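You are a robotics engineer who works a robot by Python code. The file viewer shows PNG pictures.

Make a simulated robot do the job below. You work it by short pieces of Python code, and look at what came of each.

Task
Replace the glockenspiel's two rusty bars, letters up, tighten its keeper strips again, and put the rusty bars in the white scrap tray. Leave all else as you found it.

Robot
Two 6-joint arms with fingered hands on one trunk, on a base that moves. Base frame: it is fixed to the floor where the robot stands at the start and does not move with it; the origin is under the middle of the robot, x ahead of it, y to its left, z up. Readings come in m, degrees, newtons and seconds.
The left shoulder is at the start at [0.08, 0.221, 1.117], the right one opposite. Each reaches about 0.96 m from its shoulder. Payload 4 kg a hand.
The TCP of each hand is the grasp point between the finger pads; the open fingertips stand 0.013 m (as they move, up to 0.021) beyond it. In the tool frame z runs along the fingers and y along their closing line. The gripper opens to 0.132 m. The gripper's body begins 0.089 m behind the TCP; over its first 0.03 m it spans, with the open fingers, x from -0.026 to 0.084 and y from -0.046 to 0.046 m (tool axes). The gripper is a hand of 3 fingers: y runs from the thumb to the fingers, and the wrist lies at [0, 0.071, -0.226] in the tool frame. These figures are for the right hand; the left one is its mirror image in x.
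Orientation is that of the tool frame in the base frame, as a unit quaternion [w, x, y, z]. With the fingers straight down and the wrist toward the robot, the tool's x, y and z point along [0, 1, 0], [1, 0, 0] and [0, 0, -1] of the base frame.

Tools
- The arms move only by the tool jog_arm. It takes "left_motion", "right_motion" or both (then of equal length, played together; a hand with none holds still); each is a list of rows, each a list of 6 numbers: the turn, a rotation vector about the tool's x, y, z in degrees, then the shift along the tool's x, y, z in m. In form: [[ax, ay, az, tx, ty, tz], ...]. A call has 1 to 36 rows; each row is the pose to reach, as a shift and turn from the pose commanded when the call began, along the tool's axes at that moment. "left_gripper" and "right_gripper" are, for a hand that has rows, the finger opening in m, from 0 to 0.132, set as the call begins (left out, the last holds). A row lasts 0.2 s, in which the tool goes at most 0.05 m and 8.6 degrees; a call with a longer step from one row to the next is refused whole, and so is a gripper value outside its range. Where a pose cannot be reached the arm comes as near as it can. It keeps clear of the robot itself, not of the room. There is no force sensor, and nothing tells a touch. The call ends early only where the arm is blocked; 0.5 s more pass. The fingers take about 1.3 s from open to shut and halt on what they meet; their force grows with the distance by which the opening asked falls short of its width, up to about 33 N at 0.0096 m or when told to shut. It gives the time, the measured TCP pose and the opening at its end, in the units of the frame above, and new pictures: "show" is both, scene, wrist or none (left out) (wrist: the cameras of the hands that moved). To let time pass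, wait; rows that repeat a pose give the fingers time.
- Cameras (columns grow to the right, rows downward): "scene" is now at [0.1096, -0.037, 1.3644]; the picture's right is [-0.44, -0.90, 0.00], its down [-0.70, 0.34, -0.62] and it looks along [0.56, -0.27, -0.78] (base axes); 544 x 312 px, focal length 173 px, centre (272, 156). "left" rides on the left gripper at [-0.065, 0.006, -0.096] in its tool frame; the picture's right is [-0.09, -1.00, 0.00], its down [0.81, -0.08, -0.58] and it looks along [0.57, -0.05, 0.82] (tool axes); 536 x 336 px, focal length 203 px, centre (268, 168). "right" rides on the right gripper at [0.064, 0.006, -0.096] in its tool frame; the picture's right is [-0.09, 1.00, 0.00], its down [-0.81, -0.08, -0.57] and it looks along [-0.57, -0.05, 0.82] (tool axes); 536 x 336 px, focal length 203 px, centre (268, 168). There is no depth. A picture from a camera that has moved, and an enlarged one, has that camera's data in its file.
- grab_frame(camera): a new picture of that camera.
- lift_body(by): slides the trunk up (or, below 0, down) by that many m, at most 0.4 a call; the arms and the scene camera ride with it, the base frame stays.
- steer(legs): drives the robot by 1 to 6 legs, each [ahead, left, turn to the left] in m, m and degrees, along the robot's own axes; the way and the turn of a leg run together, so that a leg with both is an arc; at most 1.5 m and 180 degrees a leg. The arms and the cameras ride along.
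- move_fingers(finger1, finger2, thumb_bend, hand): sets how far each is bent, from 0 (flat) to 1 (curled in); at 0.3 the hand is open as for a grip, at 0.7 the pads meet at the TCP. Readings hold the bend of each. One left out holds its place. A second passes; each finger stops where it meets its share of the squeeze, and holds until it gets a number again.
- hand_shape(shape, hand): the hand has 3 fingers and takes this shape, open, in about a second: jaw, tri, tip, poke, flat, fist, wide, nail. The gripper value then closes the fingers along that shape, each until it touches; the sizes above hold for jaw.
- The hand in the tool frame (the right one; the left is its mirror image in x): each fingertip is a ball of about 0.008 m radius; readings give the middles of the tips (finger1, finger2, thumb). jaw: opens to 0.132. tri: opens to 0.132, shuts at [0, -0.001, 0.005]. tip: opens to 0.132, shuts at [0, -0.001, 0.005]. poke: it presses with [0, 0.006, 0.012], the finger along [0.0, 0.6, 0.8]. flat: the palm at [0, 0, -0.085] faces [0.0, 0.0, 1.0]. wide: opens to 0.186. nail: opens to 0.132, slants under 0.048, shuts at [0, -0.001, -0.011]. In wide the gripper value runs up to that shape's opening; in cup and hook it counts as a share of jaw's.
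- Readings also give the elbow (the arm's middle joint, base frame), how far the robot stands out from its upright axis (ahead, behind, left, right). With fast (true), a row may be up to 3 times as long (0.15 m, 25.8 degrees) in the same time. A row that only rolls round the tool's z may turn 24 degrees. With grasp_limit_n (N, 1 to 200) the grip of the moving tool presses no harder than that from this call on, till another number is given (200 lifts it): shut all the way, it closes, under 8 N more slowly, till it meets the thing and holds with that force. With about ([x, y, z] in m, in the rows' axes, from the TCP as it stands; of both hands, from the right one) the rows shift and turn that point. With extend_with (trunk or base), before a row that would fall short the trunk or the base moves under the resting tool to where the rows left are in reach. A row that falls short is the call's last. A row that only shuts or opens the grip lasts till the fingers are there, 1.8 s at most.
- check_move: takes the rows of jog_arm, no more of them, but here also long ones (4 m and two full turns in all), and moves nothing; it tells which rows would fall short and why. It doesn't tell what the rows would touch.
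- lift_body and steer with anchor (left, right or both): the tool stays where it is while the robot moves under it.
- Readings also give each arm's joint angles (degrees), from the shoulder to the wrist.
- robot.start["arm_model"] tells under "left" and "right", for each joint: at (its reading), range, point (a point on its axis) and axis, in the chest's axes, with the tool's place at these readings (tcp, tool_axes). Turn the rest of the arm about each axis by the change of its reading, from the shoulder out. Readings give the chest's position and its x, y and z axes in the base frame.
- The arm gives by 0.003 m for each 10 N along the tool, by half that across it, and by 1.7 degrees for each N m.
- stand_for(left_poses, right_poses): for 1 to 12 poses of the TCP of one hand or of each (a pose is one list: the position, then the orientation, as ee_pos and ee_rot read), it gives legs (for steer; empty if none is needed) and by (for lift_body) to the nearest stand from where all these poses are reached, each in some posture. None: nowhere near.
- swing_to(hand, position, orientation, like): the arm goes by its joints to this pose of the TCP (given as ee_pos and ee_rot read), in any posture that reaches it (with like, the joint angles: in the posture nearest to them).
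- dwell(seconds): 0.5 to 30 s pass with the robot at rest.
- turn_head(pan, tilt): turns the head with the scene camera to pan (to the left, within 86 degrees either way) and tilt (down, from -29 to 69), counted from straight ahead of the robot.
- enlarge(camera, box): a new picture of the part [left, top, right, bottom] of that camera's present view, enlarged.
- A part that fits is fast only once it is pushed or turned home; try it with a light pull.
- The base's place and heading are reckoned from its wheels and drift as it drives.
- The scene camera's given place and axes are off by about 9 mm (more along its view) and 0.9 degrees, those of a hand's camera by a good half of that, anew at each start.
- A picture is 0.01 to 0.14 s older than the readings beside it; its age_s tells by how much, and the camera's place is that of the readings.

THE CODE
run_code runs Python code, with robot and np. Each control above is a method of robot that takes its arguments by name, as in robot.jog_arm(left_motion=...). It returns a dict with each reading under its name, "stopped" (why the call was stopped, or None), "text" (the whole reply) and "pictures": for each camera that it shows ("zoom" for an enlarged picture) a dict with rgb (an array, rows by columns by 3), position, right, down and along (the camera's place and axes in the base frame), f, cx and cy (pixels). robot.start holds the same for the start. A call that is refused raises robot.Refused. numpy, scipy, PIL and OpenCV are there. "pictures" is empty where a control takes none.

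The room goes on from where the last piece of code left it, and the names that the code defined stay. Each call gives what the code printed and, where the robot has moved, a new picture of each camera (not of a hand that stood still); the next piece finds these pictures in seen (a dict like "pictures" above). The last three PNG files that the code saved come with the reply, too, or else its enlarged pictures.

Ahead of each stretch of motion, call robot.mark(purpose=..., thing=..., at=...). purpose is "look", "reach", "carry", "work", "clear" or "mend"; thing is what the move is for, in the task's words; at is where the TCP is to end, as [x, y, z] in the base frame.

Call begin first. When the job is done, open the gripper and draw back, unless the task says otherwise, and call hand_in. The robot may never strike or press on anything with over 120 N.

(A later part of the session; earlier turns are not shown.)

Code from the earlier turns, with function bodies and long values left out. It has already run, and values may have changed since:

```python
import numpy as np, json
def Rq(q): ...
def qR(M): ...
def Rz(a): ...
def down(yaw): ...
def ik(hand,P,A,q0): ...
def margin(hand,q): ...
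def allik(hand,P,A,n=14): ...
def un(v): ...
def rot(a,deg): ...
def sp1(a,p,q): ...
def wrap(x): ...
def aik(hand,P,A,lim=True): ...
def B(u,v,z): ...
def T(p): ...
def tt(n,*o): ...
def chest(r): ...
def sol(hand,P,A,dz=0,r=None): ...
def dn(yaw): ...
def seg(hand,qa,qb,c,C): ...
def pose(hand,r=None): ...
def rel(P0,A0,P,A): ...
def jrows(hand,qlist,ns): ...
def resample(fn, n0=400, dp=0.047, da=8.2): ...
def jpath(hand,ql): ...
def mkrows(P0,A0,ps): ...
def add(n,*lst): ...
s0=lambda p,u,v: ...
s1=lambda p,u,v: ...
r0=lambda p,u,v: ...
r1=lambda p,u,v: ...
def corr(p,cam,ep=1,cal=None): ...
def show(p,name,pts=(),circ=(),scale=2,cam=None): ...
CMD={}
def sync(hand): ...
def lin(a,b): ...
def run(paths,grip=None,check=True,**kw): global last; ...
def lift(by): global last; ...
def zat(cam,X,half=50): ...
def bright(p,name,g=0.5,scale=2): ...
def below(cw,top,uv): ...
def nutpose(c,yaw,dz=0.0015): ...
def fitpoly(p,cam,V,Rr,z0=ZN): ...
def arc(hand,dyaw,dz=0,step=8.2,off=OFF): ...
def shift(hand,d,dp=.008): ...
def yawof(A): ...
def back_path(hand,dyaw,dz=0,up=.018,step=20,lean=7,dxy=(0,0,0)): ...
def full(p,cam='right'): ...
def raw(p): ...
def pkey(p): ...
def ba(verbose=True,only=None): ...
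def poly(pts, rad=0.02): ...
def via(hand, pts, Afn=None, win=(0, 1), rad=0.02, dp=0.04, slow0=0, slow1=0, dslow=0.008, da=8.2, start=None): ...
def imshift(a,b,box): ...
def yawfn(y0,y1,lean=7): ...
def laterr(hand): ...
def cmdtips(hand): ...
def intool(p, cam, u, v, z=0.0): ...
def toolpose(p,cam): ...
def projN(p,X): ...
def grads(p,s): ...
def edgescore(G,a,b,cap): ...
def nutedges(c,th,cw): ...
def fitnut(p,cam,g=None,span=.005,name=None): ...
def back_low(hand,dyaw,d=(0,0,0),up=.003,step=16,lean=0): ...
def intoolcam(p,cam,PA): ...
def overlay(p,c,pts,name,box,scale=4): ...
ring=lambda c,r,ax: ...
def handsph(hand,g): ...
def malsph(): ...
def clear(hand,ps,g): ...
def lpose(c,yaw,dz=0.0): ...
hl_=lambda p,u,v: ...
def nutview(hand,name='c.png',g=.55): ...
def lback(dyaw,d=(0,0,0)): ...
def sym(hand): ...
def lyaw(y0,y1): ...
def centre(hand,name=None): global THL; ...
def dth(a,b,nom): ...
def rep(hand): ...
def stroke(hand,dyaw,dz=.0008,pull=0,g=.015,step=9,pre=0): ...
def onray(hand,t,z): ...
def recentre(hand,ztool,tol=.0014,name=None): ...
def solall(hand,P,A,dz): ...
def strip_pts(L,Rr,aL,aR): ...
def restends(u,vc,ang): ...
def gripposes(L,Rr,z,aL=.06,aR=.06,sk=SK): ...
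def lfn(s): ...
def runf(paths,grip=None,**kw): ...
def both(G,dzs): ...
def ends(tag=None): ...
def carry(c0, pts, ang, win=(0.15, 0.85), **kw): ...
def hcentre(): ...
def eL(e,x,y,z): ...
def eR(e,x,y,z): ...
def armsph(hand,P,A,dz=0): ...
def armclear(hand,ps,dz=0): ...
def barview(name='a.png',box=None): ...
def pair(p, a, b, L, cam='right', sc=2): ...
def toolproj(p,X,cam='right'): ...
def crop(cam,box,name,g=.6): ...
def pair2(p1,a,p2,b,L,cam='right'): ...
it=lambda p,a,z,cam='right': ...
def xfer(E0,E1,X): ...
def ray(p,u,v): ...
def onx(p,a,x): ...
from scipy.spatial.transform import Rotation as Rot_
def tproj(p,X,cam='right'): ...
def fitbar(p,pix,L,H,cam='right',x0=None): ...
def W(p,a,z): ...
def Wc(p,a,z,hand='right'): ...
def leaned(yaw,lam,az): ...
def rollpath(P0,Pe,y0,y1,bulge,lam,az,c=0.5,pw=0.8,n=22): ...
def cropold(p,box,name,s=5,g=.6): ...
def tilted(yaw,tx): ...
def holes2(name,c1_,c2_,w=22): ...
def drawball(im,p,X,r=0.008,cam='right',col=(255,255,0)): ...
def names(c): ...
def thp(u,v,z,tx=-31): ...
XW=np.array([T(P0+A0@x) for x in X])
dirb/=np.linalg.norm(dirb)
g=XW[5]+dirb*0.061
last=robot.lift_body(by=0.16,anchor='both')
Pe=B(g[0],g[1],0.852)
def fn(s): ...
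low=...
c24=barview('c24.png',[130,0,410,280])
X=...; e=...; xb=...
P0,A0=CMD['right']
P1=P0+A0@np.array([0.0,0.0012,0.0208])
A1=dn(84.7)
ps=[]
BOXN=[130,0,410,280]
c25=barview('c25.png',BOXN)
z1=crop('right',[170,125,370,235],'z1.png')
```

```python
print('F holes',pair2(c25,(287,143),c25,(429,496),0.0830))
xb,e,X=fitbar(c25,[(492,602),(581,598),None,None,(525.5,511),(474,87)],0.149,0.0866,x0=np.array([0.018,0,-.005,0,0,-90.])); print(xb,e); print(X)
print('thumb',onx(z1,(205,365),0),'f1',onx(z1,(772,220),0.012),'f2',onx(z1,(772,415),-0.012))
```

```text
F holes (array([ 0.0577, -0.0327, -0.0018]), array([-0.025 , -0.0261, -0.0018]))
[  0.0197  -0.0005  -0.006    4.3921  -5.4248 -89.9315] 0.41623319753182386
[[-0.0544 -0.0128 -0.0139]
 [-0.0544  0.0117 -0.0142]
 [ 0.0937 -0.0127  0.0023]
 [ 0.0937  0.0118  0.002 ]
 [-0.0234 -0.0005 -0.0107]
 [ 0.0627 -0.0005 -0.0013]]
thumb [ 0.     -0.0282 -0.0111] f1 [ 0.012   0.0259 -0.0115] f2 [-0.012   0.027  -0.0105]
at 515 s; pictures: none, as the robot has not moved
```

```python
print('nail',onx(z1,(708,143),0.017),onx(z1,(706,350),-0.007))
P0,A0=CMD['right']
P1=P0+A0@np.array([0,-0.0003,0.0012])
run({'right':[(P1,A0)]})
print(last['right_bend'],last['right_fingertips'],last['right_grip_width'])
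run({'right':[(P1,A0)]*2},{'right':0.012},grasp_limit_n=6)
print(last['right_bend'],last['right_fingertips'],last['right_grip_width'])
c26=barview('c26.png',BOXN)
z1=crop('right',[170,125,370,235],'z1.png')
```

```text
nail [ 0.017   0.0211 -0.0057] [-0.007   0.021  -0.0056]
r [ 0.4817 -0.2954  0.8305] yaw 85 err [-0.2  0.9  0.5] g 0.0364 
[0.64, 0.63, 0.48] [[0.0124, 0.0254, -0.0103], [-0.0117, 0.0259, -0.0119], [0.0005, -0.0277, -0.0128]] 0.0364
r [ 0.4827 -0.295   0.8304] yaw 85 err [0.8 1.3 0.4] g 0.0234 
[0.7, 0.69, 0.48] [[0.0122, 0.0191, -0.012], [-0.0118, 0.0189, -0.0108], [-0.0005, -0.0187, -0.013]] 0.0234
at 517 s; pictures: scene, right, c26.png, z1.png
```

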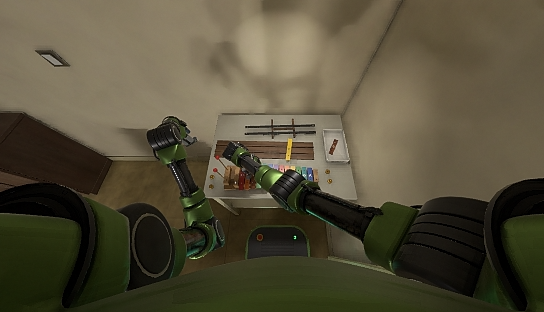

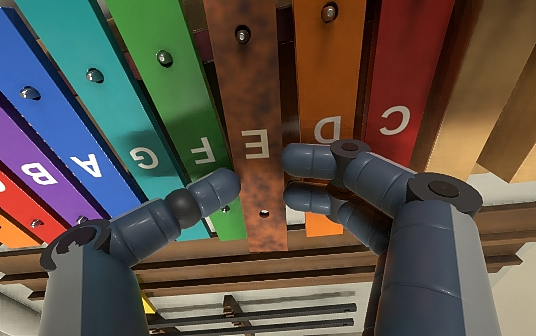

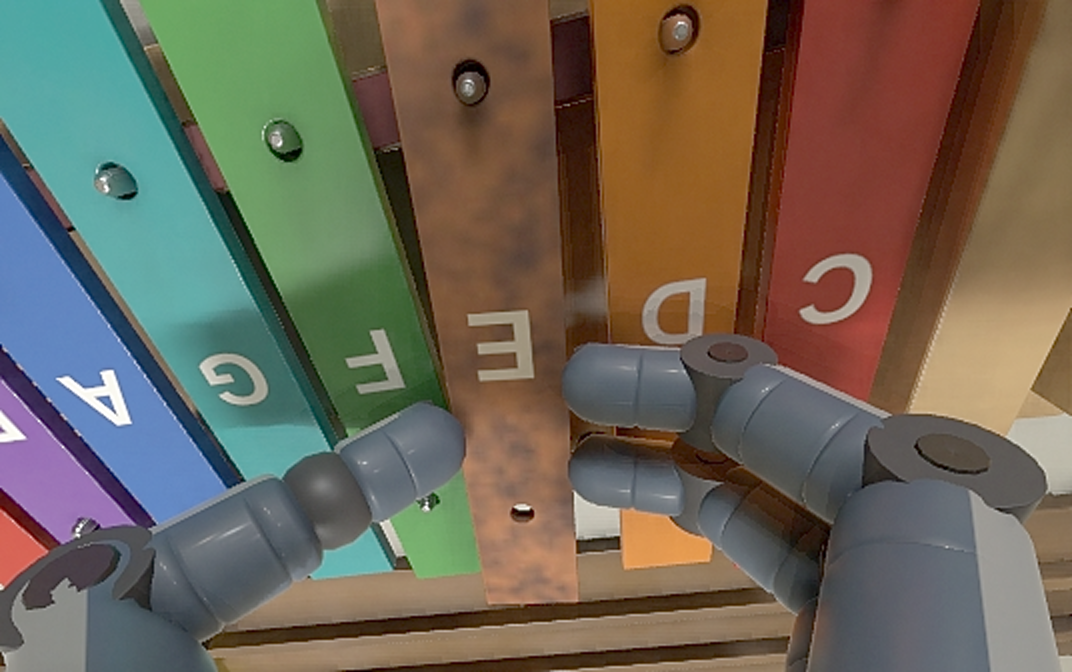

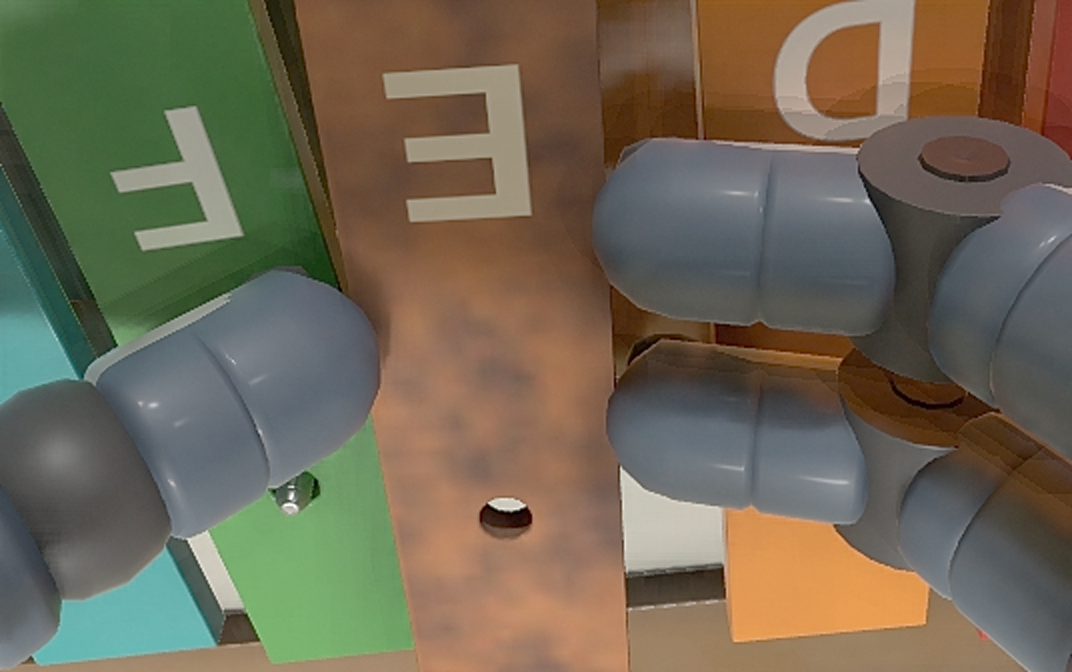

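```python
P0,A0=CMD['right']
robot.mark(purpose='carry',thing='rusty E bar',at=B(0.66,-0.78,0.80).round(4).tolist())
run({'right':[(P0+[0,0,d],A0) for d in (0,0.0015,0.0035,0.0055)]},grasp_limit_n=11)
print(last['right_bend'],last['right_fingertips'],last['right_grip_width'])
c27=barview('c27.png',BOXN)
z1=crop('right',[170,125,370,235],'z1.png')
```

```text
r [ 0.482  -0.2943  0.8335] yaw 85 err [ 0.1  2.1 -2. ] g 0.016 
[0.72, 0.71, 0.51] [[0.0118, 0.0125, -0.0124], [-0.0117, 0.0164, -0.0103], [0.0001, -0.016, -0.0127]] 0.016
at 518 s; pictures: scene, right, c27.png, z1.png
```

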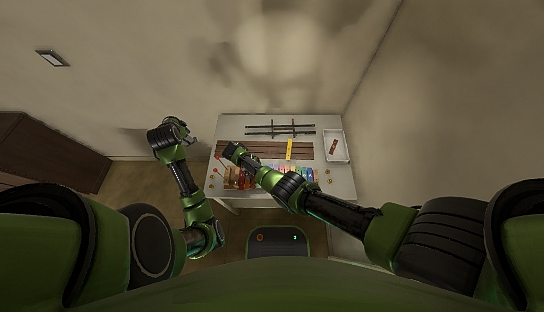

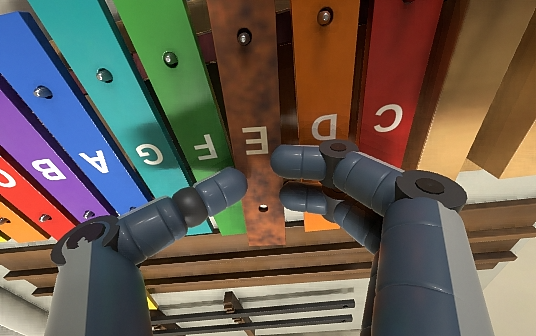

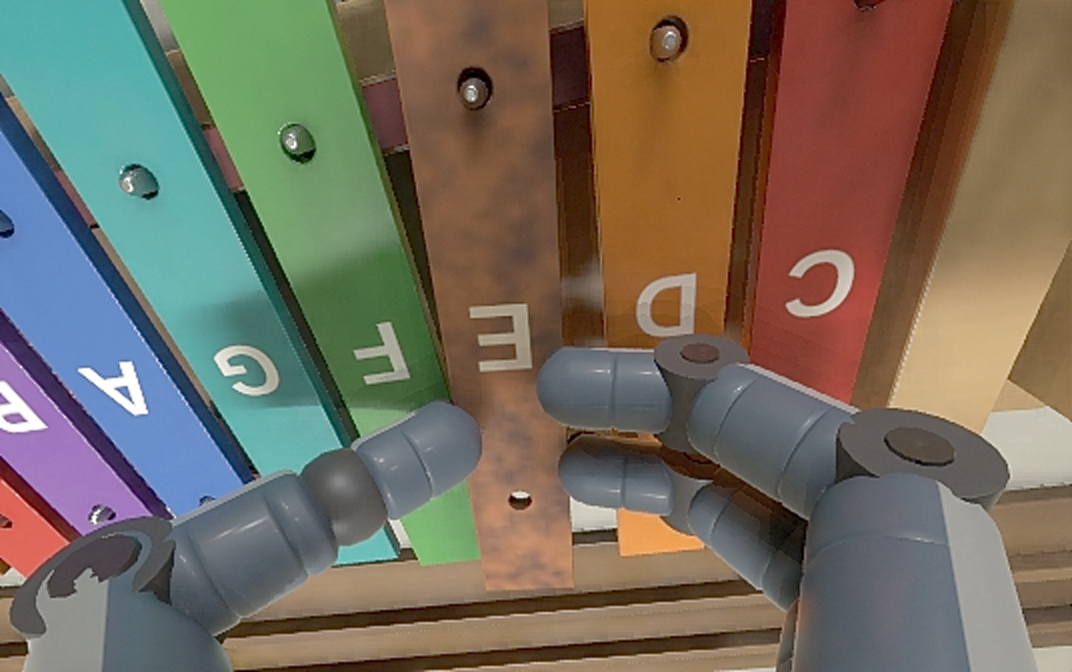

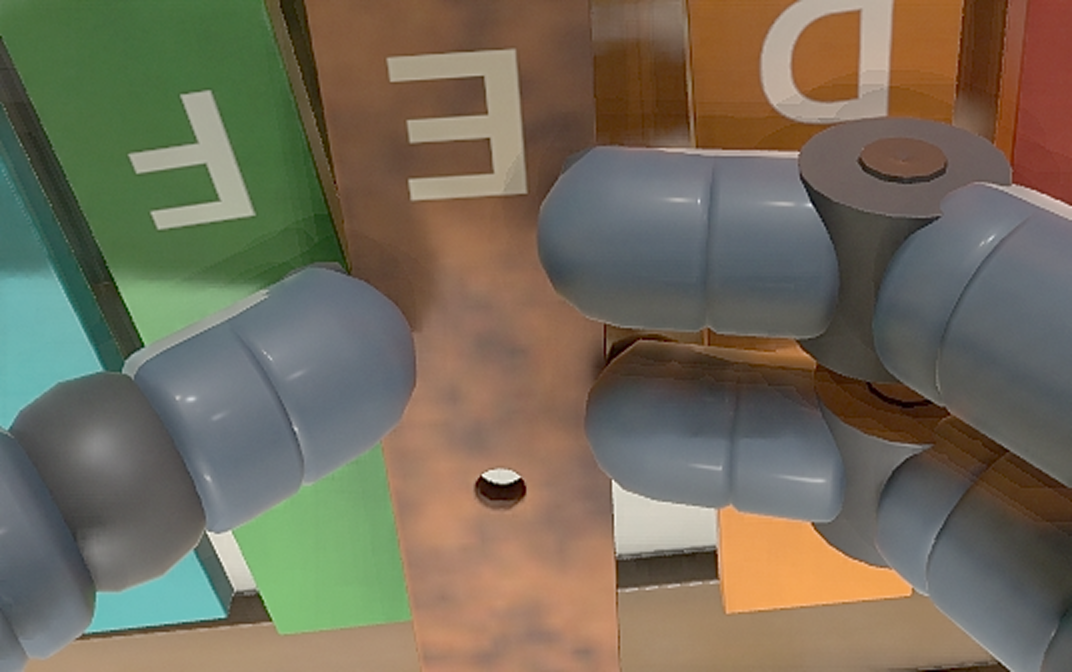

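```python
P0,A0=CMD['right']
gE=XW[5]+dirb*0.102; print(gE)
robot.mark(purpose='mend',thing='rusty E bar',at=B(gE[0],gE[1],0.8465).round(4).tolist())
def pitched(yaw,py,rx=0): return dn(yaw)@Rot_.from_rotvec(np.radians([rx,py,0])).as_matrix()
print(pitched(85,-2.5)[:,2])
for z in (0.8465,0.866):
    print([s.round(0) for s in sol('right',B(gE[0],gE[1],z),pitched(85,-2.5),0)])
t0=T(P0)
run({'right':[(P0,A0),(P0+[0,0,0.008],A0),(B(t0[0]+0.015,t0[1]-0.001,0.858),pitched(85,-1.5)),(B(gE[0],gE[1],0.868),pitched(85,-2.5))]},{'right':0.036},grasp_limit_n=200)
print(last['right_bend'],last['right_fingertips'],last['right_grip_width'],last['right_joint angles'])
c28=barview('c28.png',BOXN)
```

```text
[ 0.5225 -0.3006  0.8419]
[ 0.0435  0.0038 -0.999 ]
[array([ -45.,   41.,    0.,   31.,  -27., -101.,  -38.])]
[array([ -44.,   38.,    0.,   40.,  -28., -107.,  -41.])]
r [ 0.5229 -0.2975  0.8693] yaw 85 err [0.3 3.1 1.3] g 0.0351 
[0.64, 0.63, 0.48] [[0.0123, 0.026, -0.0105], [-0.0129, 0.0262, -0.0108], [-0.0004, -0.0267, -0.012]] 0.0351 [-44.7, 37.6, 0.0, 40.8, -27.6, -107.7, -40.9]
at 521 s; pictures: scene, right, c28.png
```

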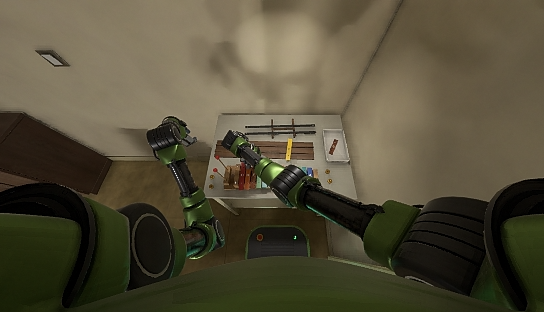

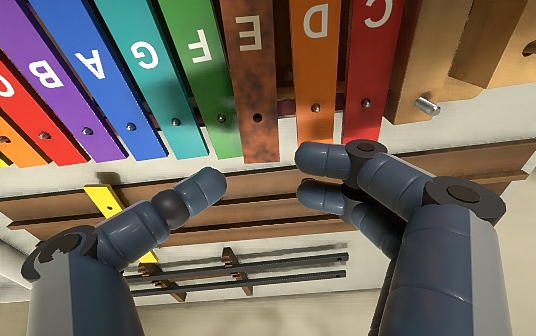

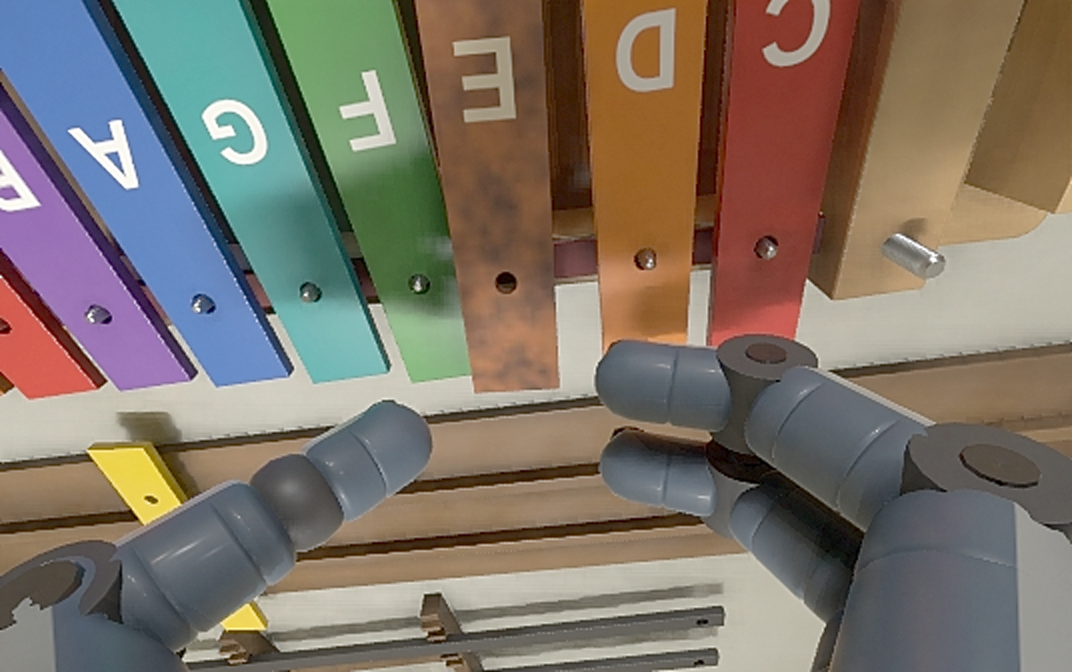

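```python
P0,A0=CMD['right']
print('F far pin, D far pin, C far pin',[Wc(c28,a,0.8367) for a in [(420,288),(649,265),(771,254)]])
print('hole',Wc(c28,(506,282),0.8422),'corners',Wc(c28,(474,393),0.8452),Wc(c28,(559,388),0.8452),'edges',Wc(c28,(421,0),0.836),Wc(c28,(543,0),0.836))
ca,cb=Wc(c28,(474,393),0.8452),Wc(c28,(559,388),0.8452); print('width',np.linalg.norm(ca-cb))
last=robot.hand_shape(shape='jaw',hand='right')
print(last['right_bend'],last['right_fingertips'],last['right_grip_width'])
```

```text
F far pin, D far pin, C far pin [array([ 0.5025, -0.3238,  0.8367]), array([ 0.5069, -0.2639,  0.8367]), array([ 0.5095, -0.2332,  0.8367])]
hole [ 0.5026 -0.3004  0.8422] corners [ 0.5325 -0.3159  0.8452] [ 0.5351 -0.2918  0.8452] edges [ 0.446  -0.3055  0.836 ] [ 0.4502 -0.2823  0.836 ]
width 0.02426591073967597
[0.32, 0.32, 0.31] [[0.0117, 0.0713, 0.0068], [-0.012, 0.0708, 0.0052], [-0.0003, -0.0738, 0.0043]] 0.1285
at 522 s; pictures: scene, right
```

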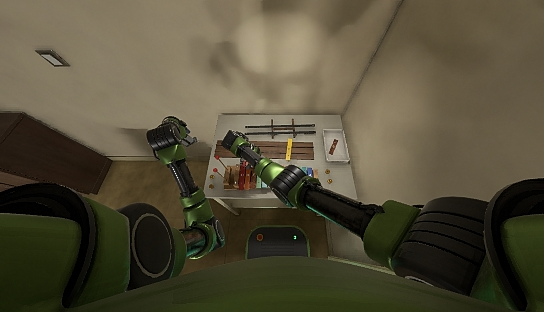

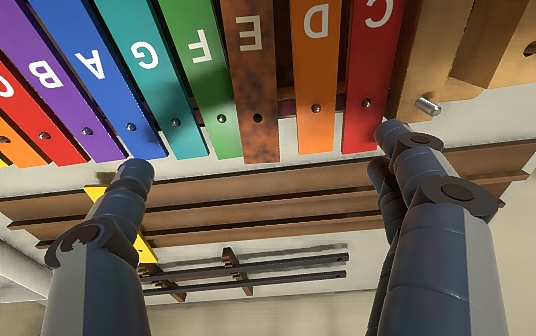

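```python
P0,A0=CMD['right']
A1=pitched(83.4,-3.0,0.0); P1=B(0.5183,-0.3024,0.8625)
run({'right':[((P0+P1)/2,pitched(84.2,-2.8)),(P1,A1)]},{'right':0.031})
print(last['right_bend'],last['right_fingertips'],last['right_grip_width'])
c29=barview('c29.png',[150,10,390,230])
```

```text
r [ 0.5205 -0.3018  0.8632] yaw 83 err [2.2 0.6 0.7] g 0.0746 
[0.48, 0.47, 0.47] [[0.0125, 0.0434, 0.005], [-0.0119, 0.0463, 0.0044], [-0.0007, -0.0478, 0.0042]] 0.0746
at 523 s; pictures: scene, right, c29.png
```

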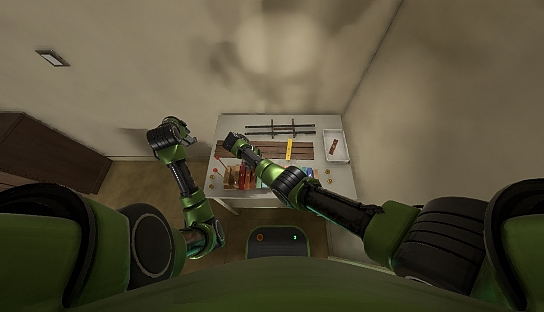

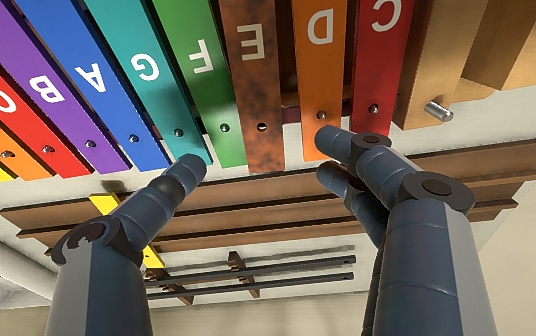

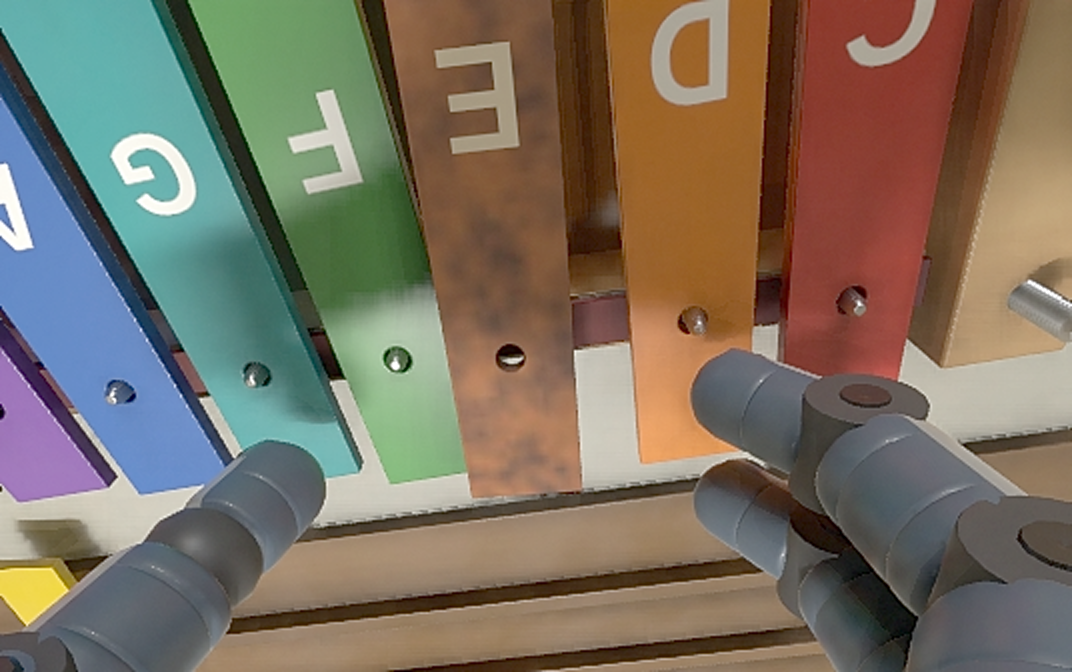

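```python
pp=pair2(c29,(116,397),c29,(859,309),np.hypot(5*0.0309,5*0.0018)); print('A..C pins',pp)
P0,A0=CMD['right']; print([T(P0+A0@x) for x in pp])
zb=T(P0+A0@pp[0])[2]/2+T(P0+A0@pp[1])[2]/2-0.0032; print('bar tops',zb)
for a,h_ in [((510,357),0.0087),((471,498),0.0118),((581,491),0.0118),((384,0),0.003),((552,0),0.003),((397,364),0.0032),((700,328),0.0032),((640,463),0),((627,300),0)]:
    w=Wc(c29,a,zb+h_); print(a,w,A0.T@(B(*w)-P0))
c30=barview('c30.png',[150,10,390,230])
```

```text
A..C pins (array([ 0.0123, -0.0849,  0.027 ]), array([0.0177, 0.0697, 0.027 ]))
[array([ 0.4977, -0.3855,  0.8349]), array([ 0.5101, -0.2313,  0.8346])]
bar tops 0.8315704822873169
(510, 357) [ 0.5034 -0.3001  0.8403] [0.0162 0.0005 0.0214]
(471, 498) [ 0.5339 -0.316   0.8434] [-0.016  -0.0117  0.02  ]
(581, 491) [ 0.537  -0.2915  0.8434] [-0.0163  0.013   0.02  ]
(384, 0) [ 0.4455 -0.3064  0.8346] [ 0.0732 -0.0123  0.0241]
(552, 0) [ 0.4506 -0.2818  0.8346] [0.071  0.0127 0.0242]
(397, 364) [ 0.5027 -0.3241  0.8348] [ 0.0144 -0.0234  0.027 ]
(700, 328) [ 0.5076 -0.2622  0.8348] [0.0167 0.0387 0.0269]
(640, 463) [ 0.5408 -0.2769  0.8316] [-0.0178  0.0279  0.0319]
(627, 300) [ 0.5002 -0.2756  0.8316] [0.0227 0.0245 0.0298]
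at 523 s; pictures: c30.png
```

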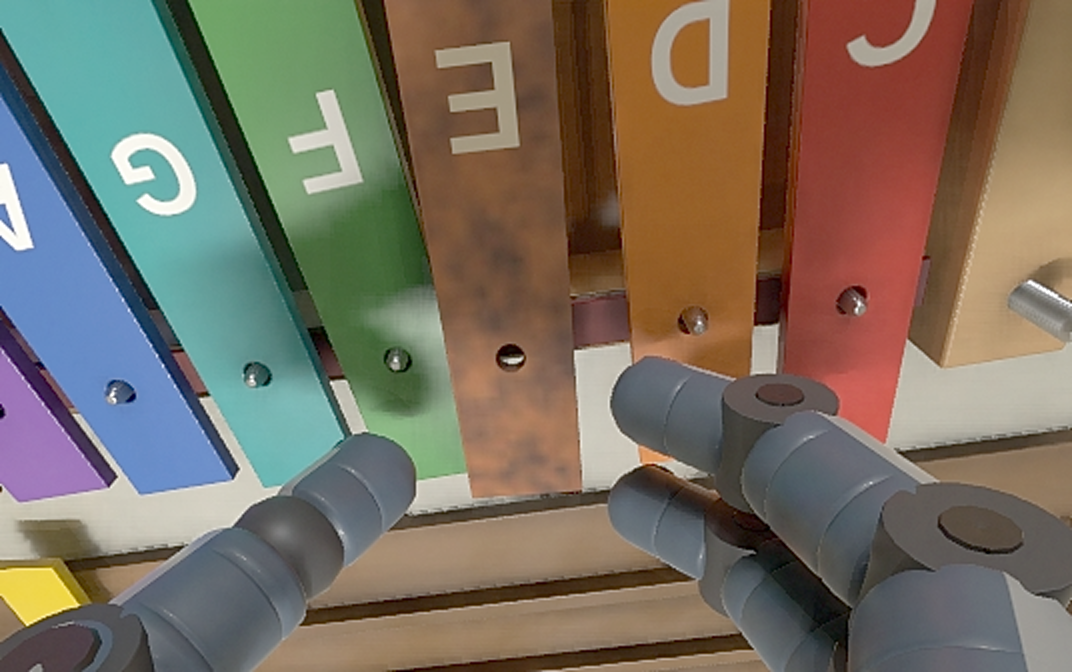

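```python
P0,A0=CMD['right']
P1=P0+A0@np.array([0.0003,0.0004,0.0176]); A1=pitched(83.3,-3.0,-1.3)
ps=[]
for s,sz in [(0.4,0.4),(0.8,0.75),(1,0.93),(1,1)]:
    ps.append((P0+(P1-P0)*sz,pitched(83.4-0.1*s,-3.0,-1.3*s)))
run({'right':ps})
print(T(P1),last['right_bend'],last['right_fingertips'],last['right_grip_width'],last['right_joint angles'])
BOXP=[150,30,390,230]
c31=barview('c31.png',BOXP)
```

```text
r [ 0.5202 -0.3005  0.8478] yaw 83 err [1.3 1.6 2.9] g 0.0307 
[ 0.519  -0.3021  0.8449] [0.61, 0.61, 0.6] [[0.0123, 0.0227, 0.005], [-0.0115, 0.0231, 0.0047], [0.0002, -0.0246, 0.0046]] 0.0307 [-44.6, 37.9, 0.0, 36.4, -26.0, -103.6, -37.0]
at 525 s; pictures: scene, right, c31.png
```

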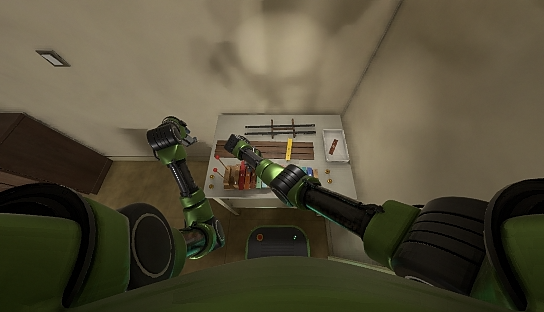

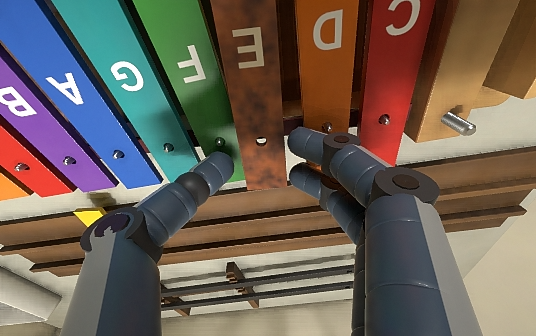

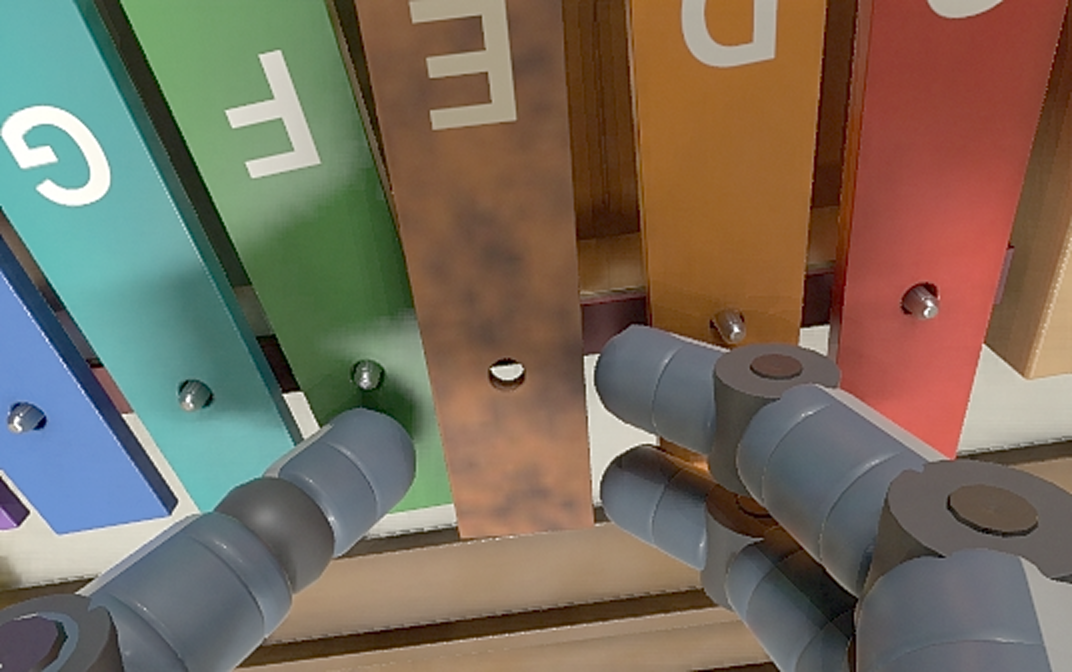

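```python
pp=pair2(c31,(17,423),c31,(930,311),np.hypot(5*0.0309,5*0.0018)); print('A..C pins',pp)
print('G..D',pair2(c31,(188,401),c31,(737,336),np.hypot(3*0.0309,3*0.0018)))
print('end',pair2(c31,(461,538),c31,(593,527),0.0245))
for z in (0.002,0.004,0.006): print(z,it(c31,(507,373),z),it(c31,(461,538),z),it(c31,(593,527),z))
print('tips',onx(c31,(362,462),0),onx(c31,(649,375),0.012),onx(c31,(650,494),-0.012))
```

```text
A..C pins (array([ 0.0106, -0.0862,  0.0097]), array([0.0175, 0.0684, 0.0097]))
G..D (array([ 0.0123, -0.0546,  0.0095]), array([0.0161, 0.0382, 0.0095]))
end (array([-0.0173, -0.0112,  0.0035]), array([-0.0168,  0.0133,  0.0035]))
0.002 [0.0165 0.001  0.002 ] [-0.016  -0.0109  0.002 ] [-0.0156  0.0132  0.002 ]
0.004 [0.0155 0.0009 0.004 ] [-0.0177 -0.0113  0.004 ] [-0.0173  0.0133  0.004 ]
0.006 [0.0145 0.0007 0.006 ] [-0.0194 -0.0118  0.006 ] [-0.0189  0.0134  0.006 ]
tips [ 0.     -0.0263  0.0052] [0.012  0.0236 0.0062] [-0.012   0.024   0.0059]
at 525 s; pictures: none, as the robot has not moved
```

```python
P0,A0=CMD['right']
P1=P0+A0@np.array([0,0.0008,-0.0010])
run({'right':[(P1,A0)]*2},{'right':0.016},grasp_limit_n=16)
print(last['right_bend'],last['right_fingertips'],last['right_grip_width'])
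c32=barview('c32.png',BOXP)
l0=crop('left',[0,105,110,195],'l0.png',.7)
```

```text
r [ 0.5212 -0.3002  0.8465] yaw 83 err [2.2 1.1 0.6] g 0.0234 
[0.64, 0.64, 0.62] [[0.0117, 0.0172, 0.0051], [-0.0116, 0.0173, 0.0048], [-0.0003, -0.0214, 0.0031]] 0.0234
at 526 s; pictures: scene, right, c32.png, l0.png
```

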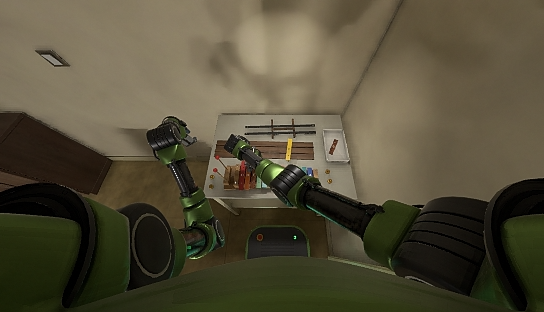

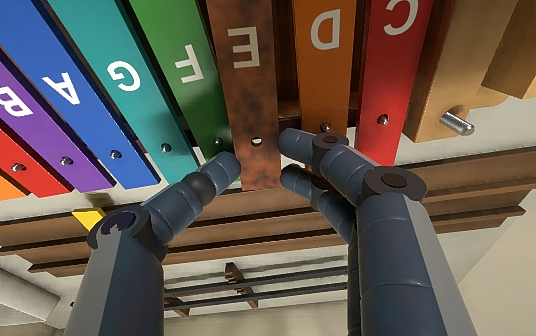

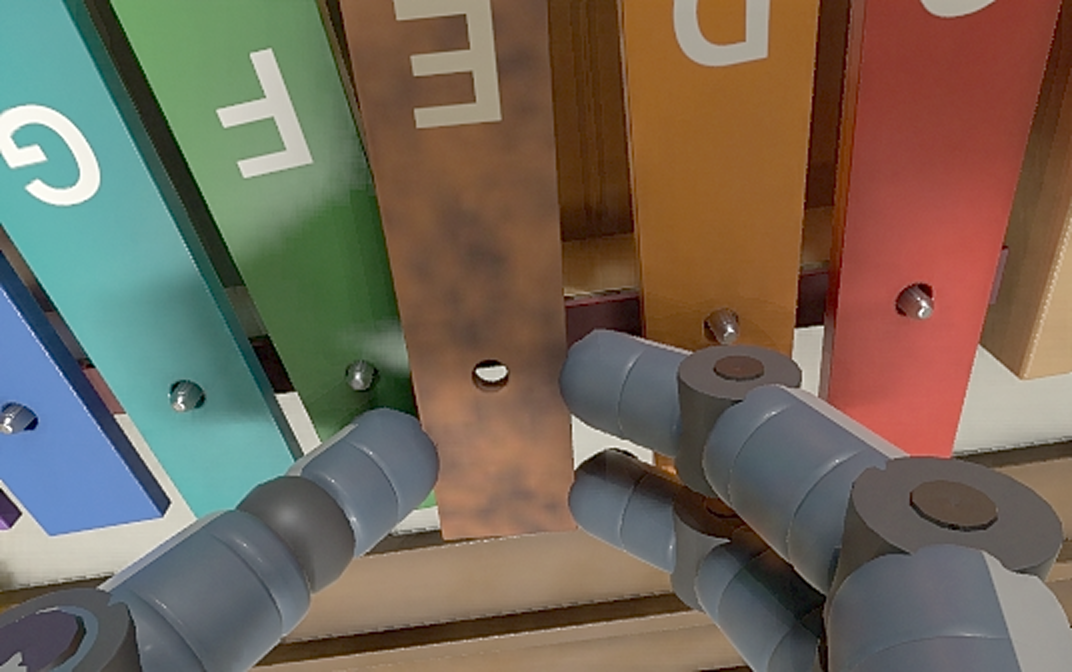

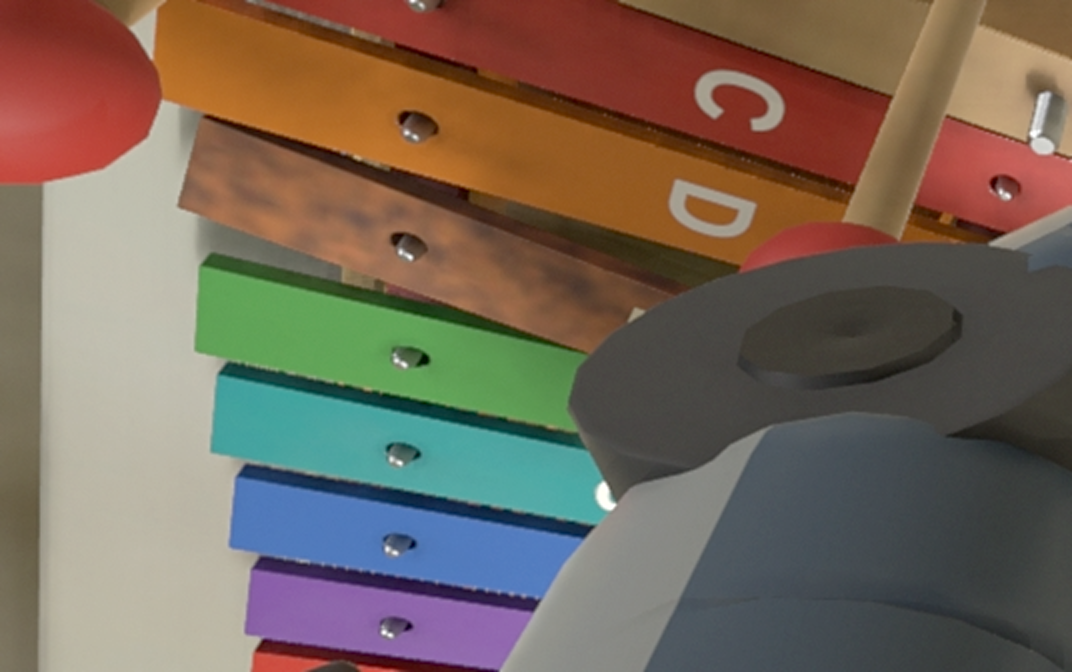

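```python
P0,A0=CMD['right']
for z,py in [(0.005,1),(0.012,3),(0.02,5),(0.025,3)]:
    print(z,py,[s.round(0) for s in sol('right',P0+[0,0,z],pitched(83.3,py,-1.3),0)])
robot.mark(purpose='carry',thing='rusty E bar',at=B(0.70,-0.78,0.81).round(4).tolist())
run({'right':[(P0+[0,0,z],pitched(83.3,py,-1.3)) for z,py in [(0.0015,-2.2),(0.0035,-1),(0.005,0)]]})
print(last['right_bend'],last['right_fingertips'],last['right_grip_width'])
c33=barview('c33.png',BOXP)
l1=crop('left',[0,105,110,195],'l1.png',.7)
```

```text
0.005 1 [array([ -43.,   41.,    0.,   32.,  -24., -103.,  -40.])]
0.012 3 [array([ -43.,   42.,    0.,   31.,  -23., -104.,  -41.])]
0.02 5 [array([ -42.,   43.,    0.,   31.,  -22., -106.,  -43.])]
0.025 3 [array([ -43.,   40.,    0.,   37.,  -23., -108.,  -43.])]
r [ 0.5198 -0.2993  0.8504] yaw 83 err [ 0.8  2.  -0.5] g 0.0222 
[0.64, 0.65, 0.63] [[0.0117, 0.0172, 0.0051], [-0.0116, 0.0173, 0.0048], [0.0003, -0.0192, 0.003]] 0.0222
at 527 s; pictures: scene, right, c33.png, l1.png
```

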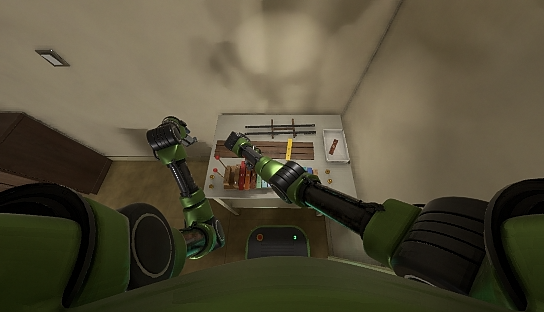

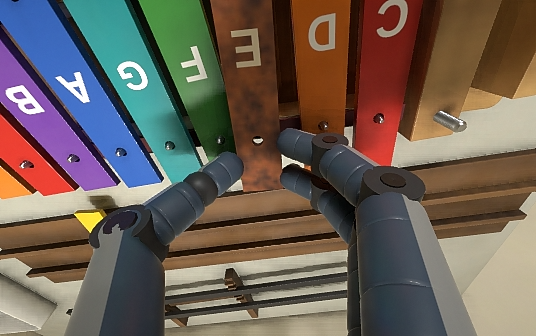

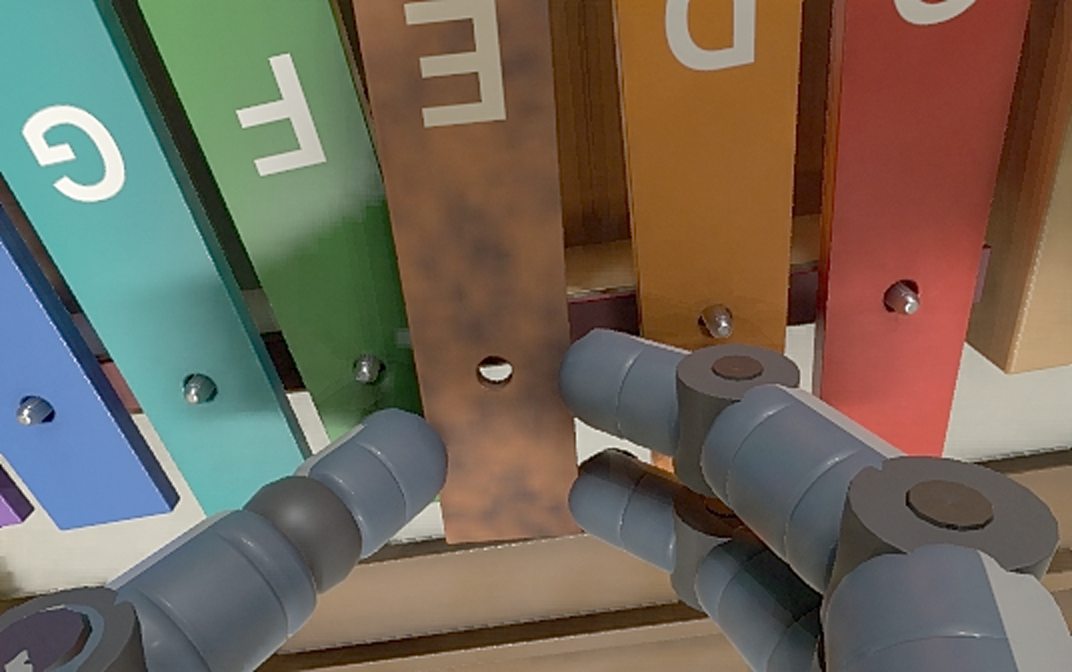

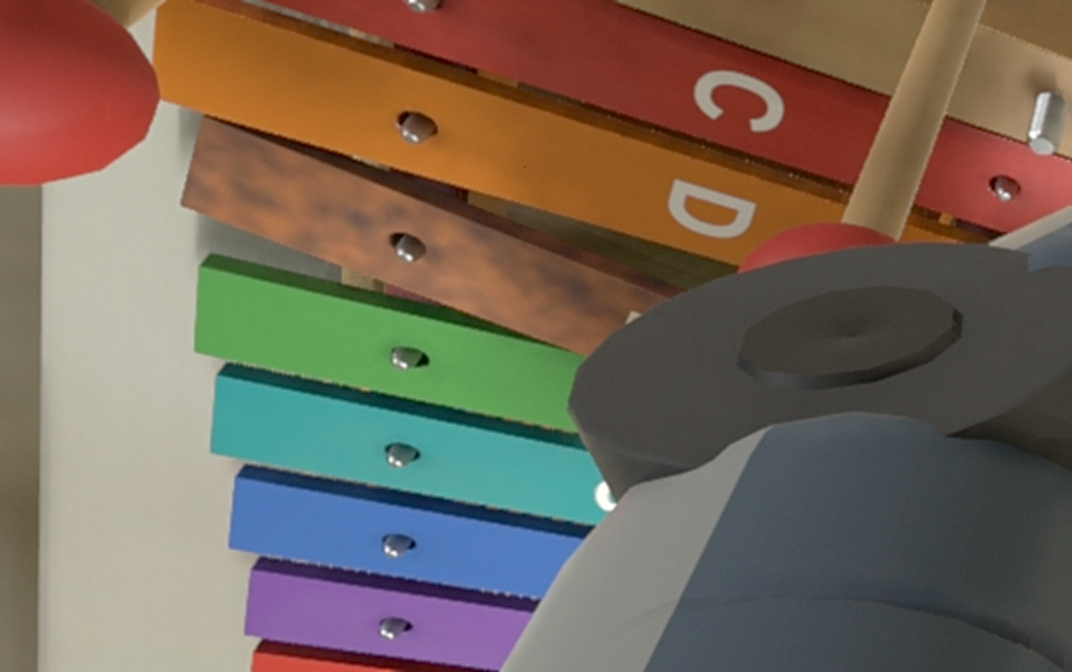

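```python
P0,A0=CMD['right']
Ct=P0+A0@np.array([0,0,0.005])
def abt(C,A): return (C-A@np.array([0,0,0.005]),A)
ps=[abt(Ct,pitched(83.3,py,-1.3)) for py in (-3.5,-7,-10)]
run({'right':ps})
c34=barview('c34.png',BOXP)
print(last['right_bend'],last['right_fingertips'],last['right_grip_width'])
P0,A0=CMD['right']
run({'right':[(P0,A0)]*2},grasp_limit_n=29)
print(last['right_bend'],last['right_fingertips'],last['right_grip_width'])
c35=barview('c35.png',BOXP)
l2=crop('left',[0,105,110,195],'l2.png',.7)
```

```text
r [ 0.5175 -0.2997  0.8516] yaw 83 err [-0.6  1.5  0.8] g 0.0222 
[0.65, 0.64, 0.63] [[0.0117, 0.0172, 0.0051], [-0.0116, 0.0173, 0.0048], [0.0003, -0.0192, 0.003]] 0.0222
r [ 0.5175 -0.2998  0.8514] yaw 83 err [-0.6  1.4  0.6] g 0.0219 
[0.65, 0.65, 0.63] [[0.0117, 0.0172, 0.0051], [-0.0116, 0.0173, 0.0048], [0.0003, -0.0192, 0.003]] 0.0219
at 529 s; pictures: scene, right, c34.png, c35.png, l2.png
```

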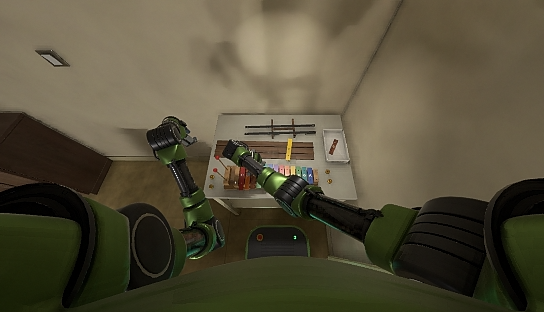

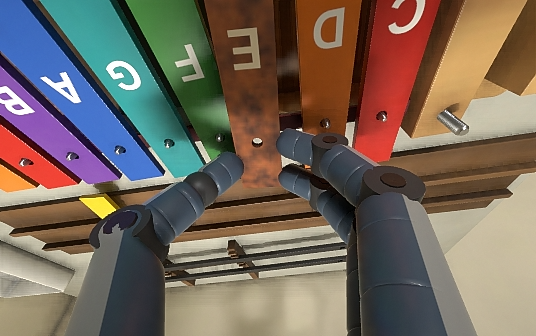

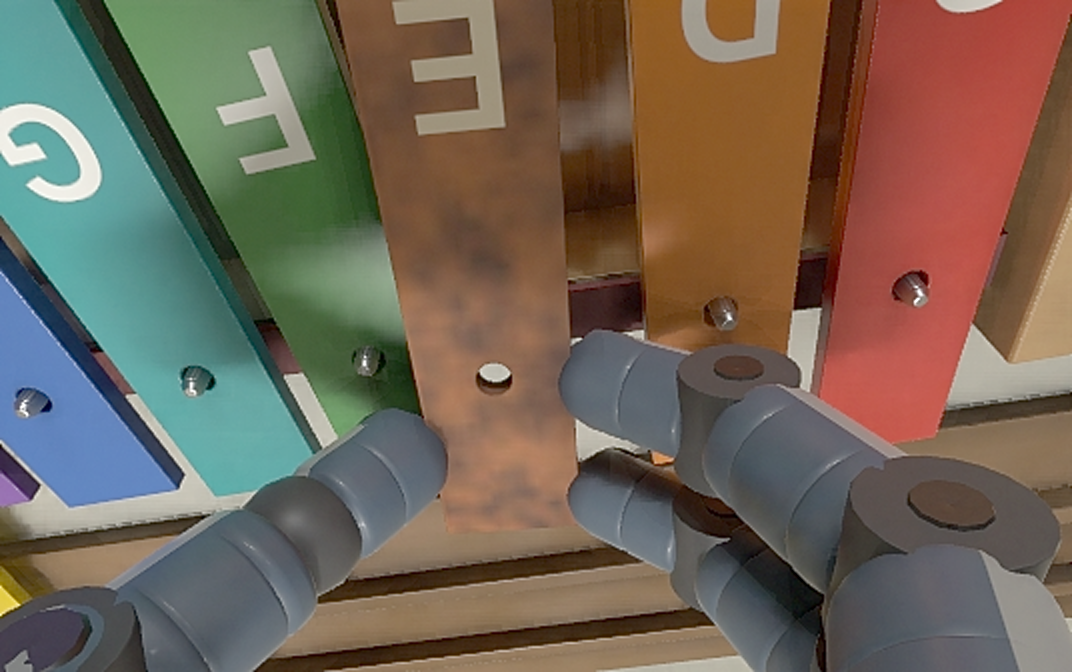

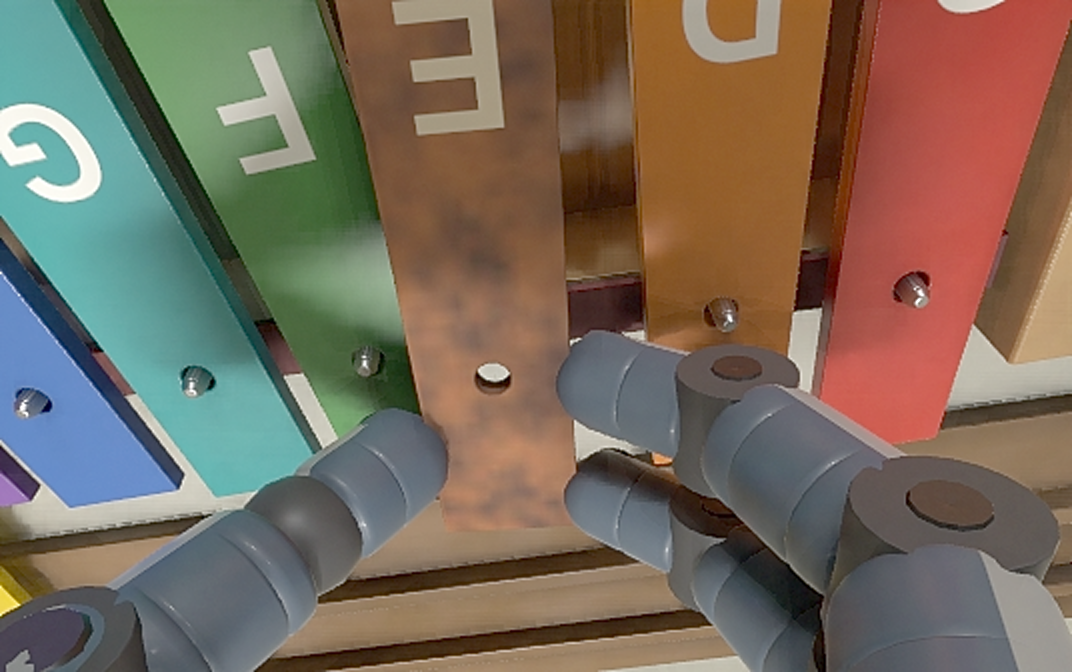

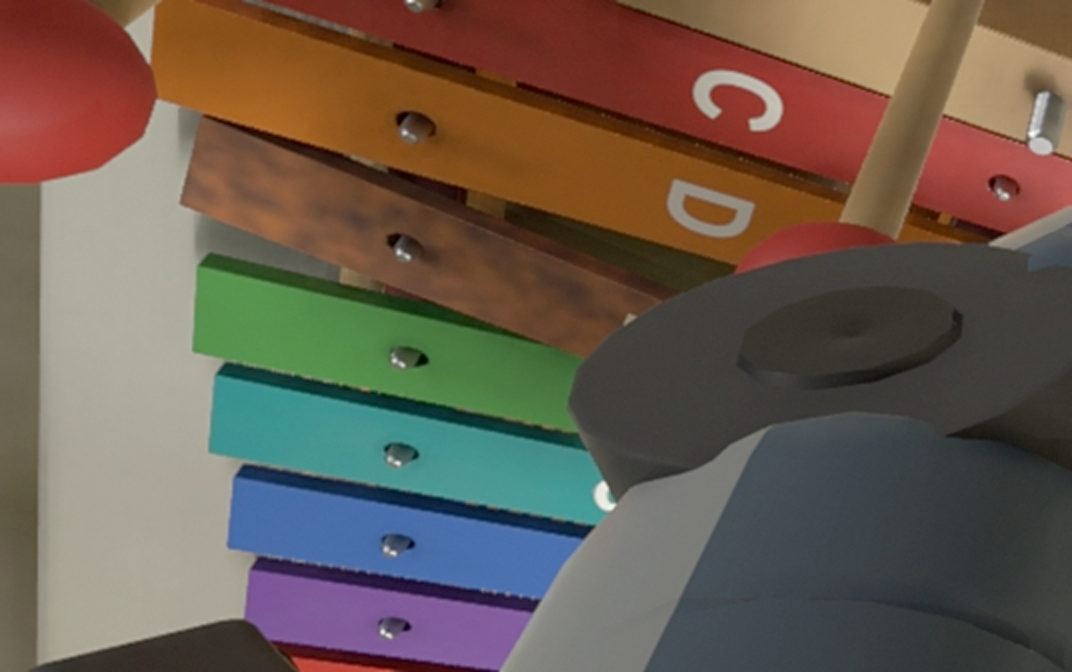

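```python
P0,A0=CMD['right']
fw=B(0.993,-0.117,0)-B(0,0,0)
run({'right':[(P0+fw*a+[0,0,z],A0) for a,z in [(0.0003,0),(0.0006,0.002),(0.0006,0.0045),(0.0006,0.007)]]},{'right':0.012},grasp_limit_n=200)
print(last['right_bend'],last['right_fingertips'],last['right_grip_width'])
c36=barview('c36.png',BOXP)
l3=crop('left',[0,105,110,195],'l3.png',.7)
```

```text
r [ 0.5193 -0.3001  0.859 ] yaw 83 err [0.5 1.1 1.2] g 0.0129 
[0.66, 0.67, 0.66] [[0.0114, 0.0139, 0.0051], [-0.0124, 0.0136, 0.005], [0.0003, -0.0148, 0.003]] 0.0129
at 530 s; pictures: scene, right, c36.png, l3.png
```

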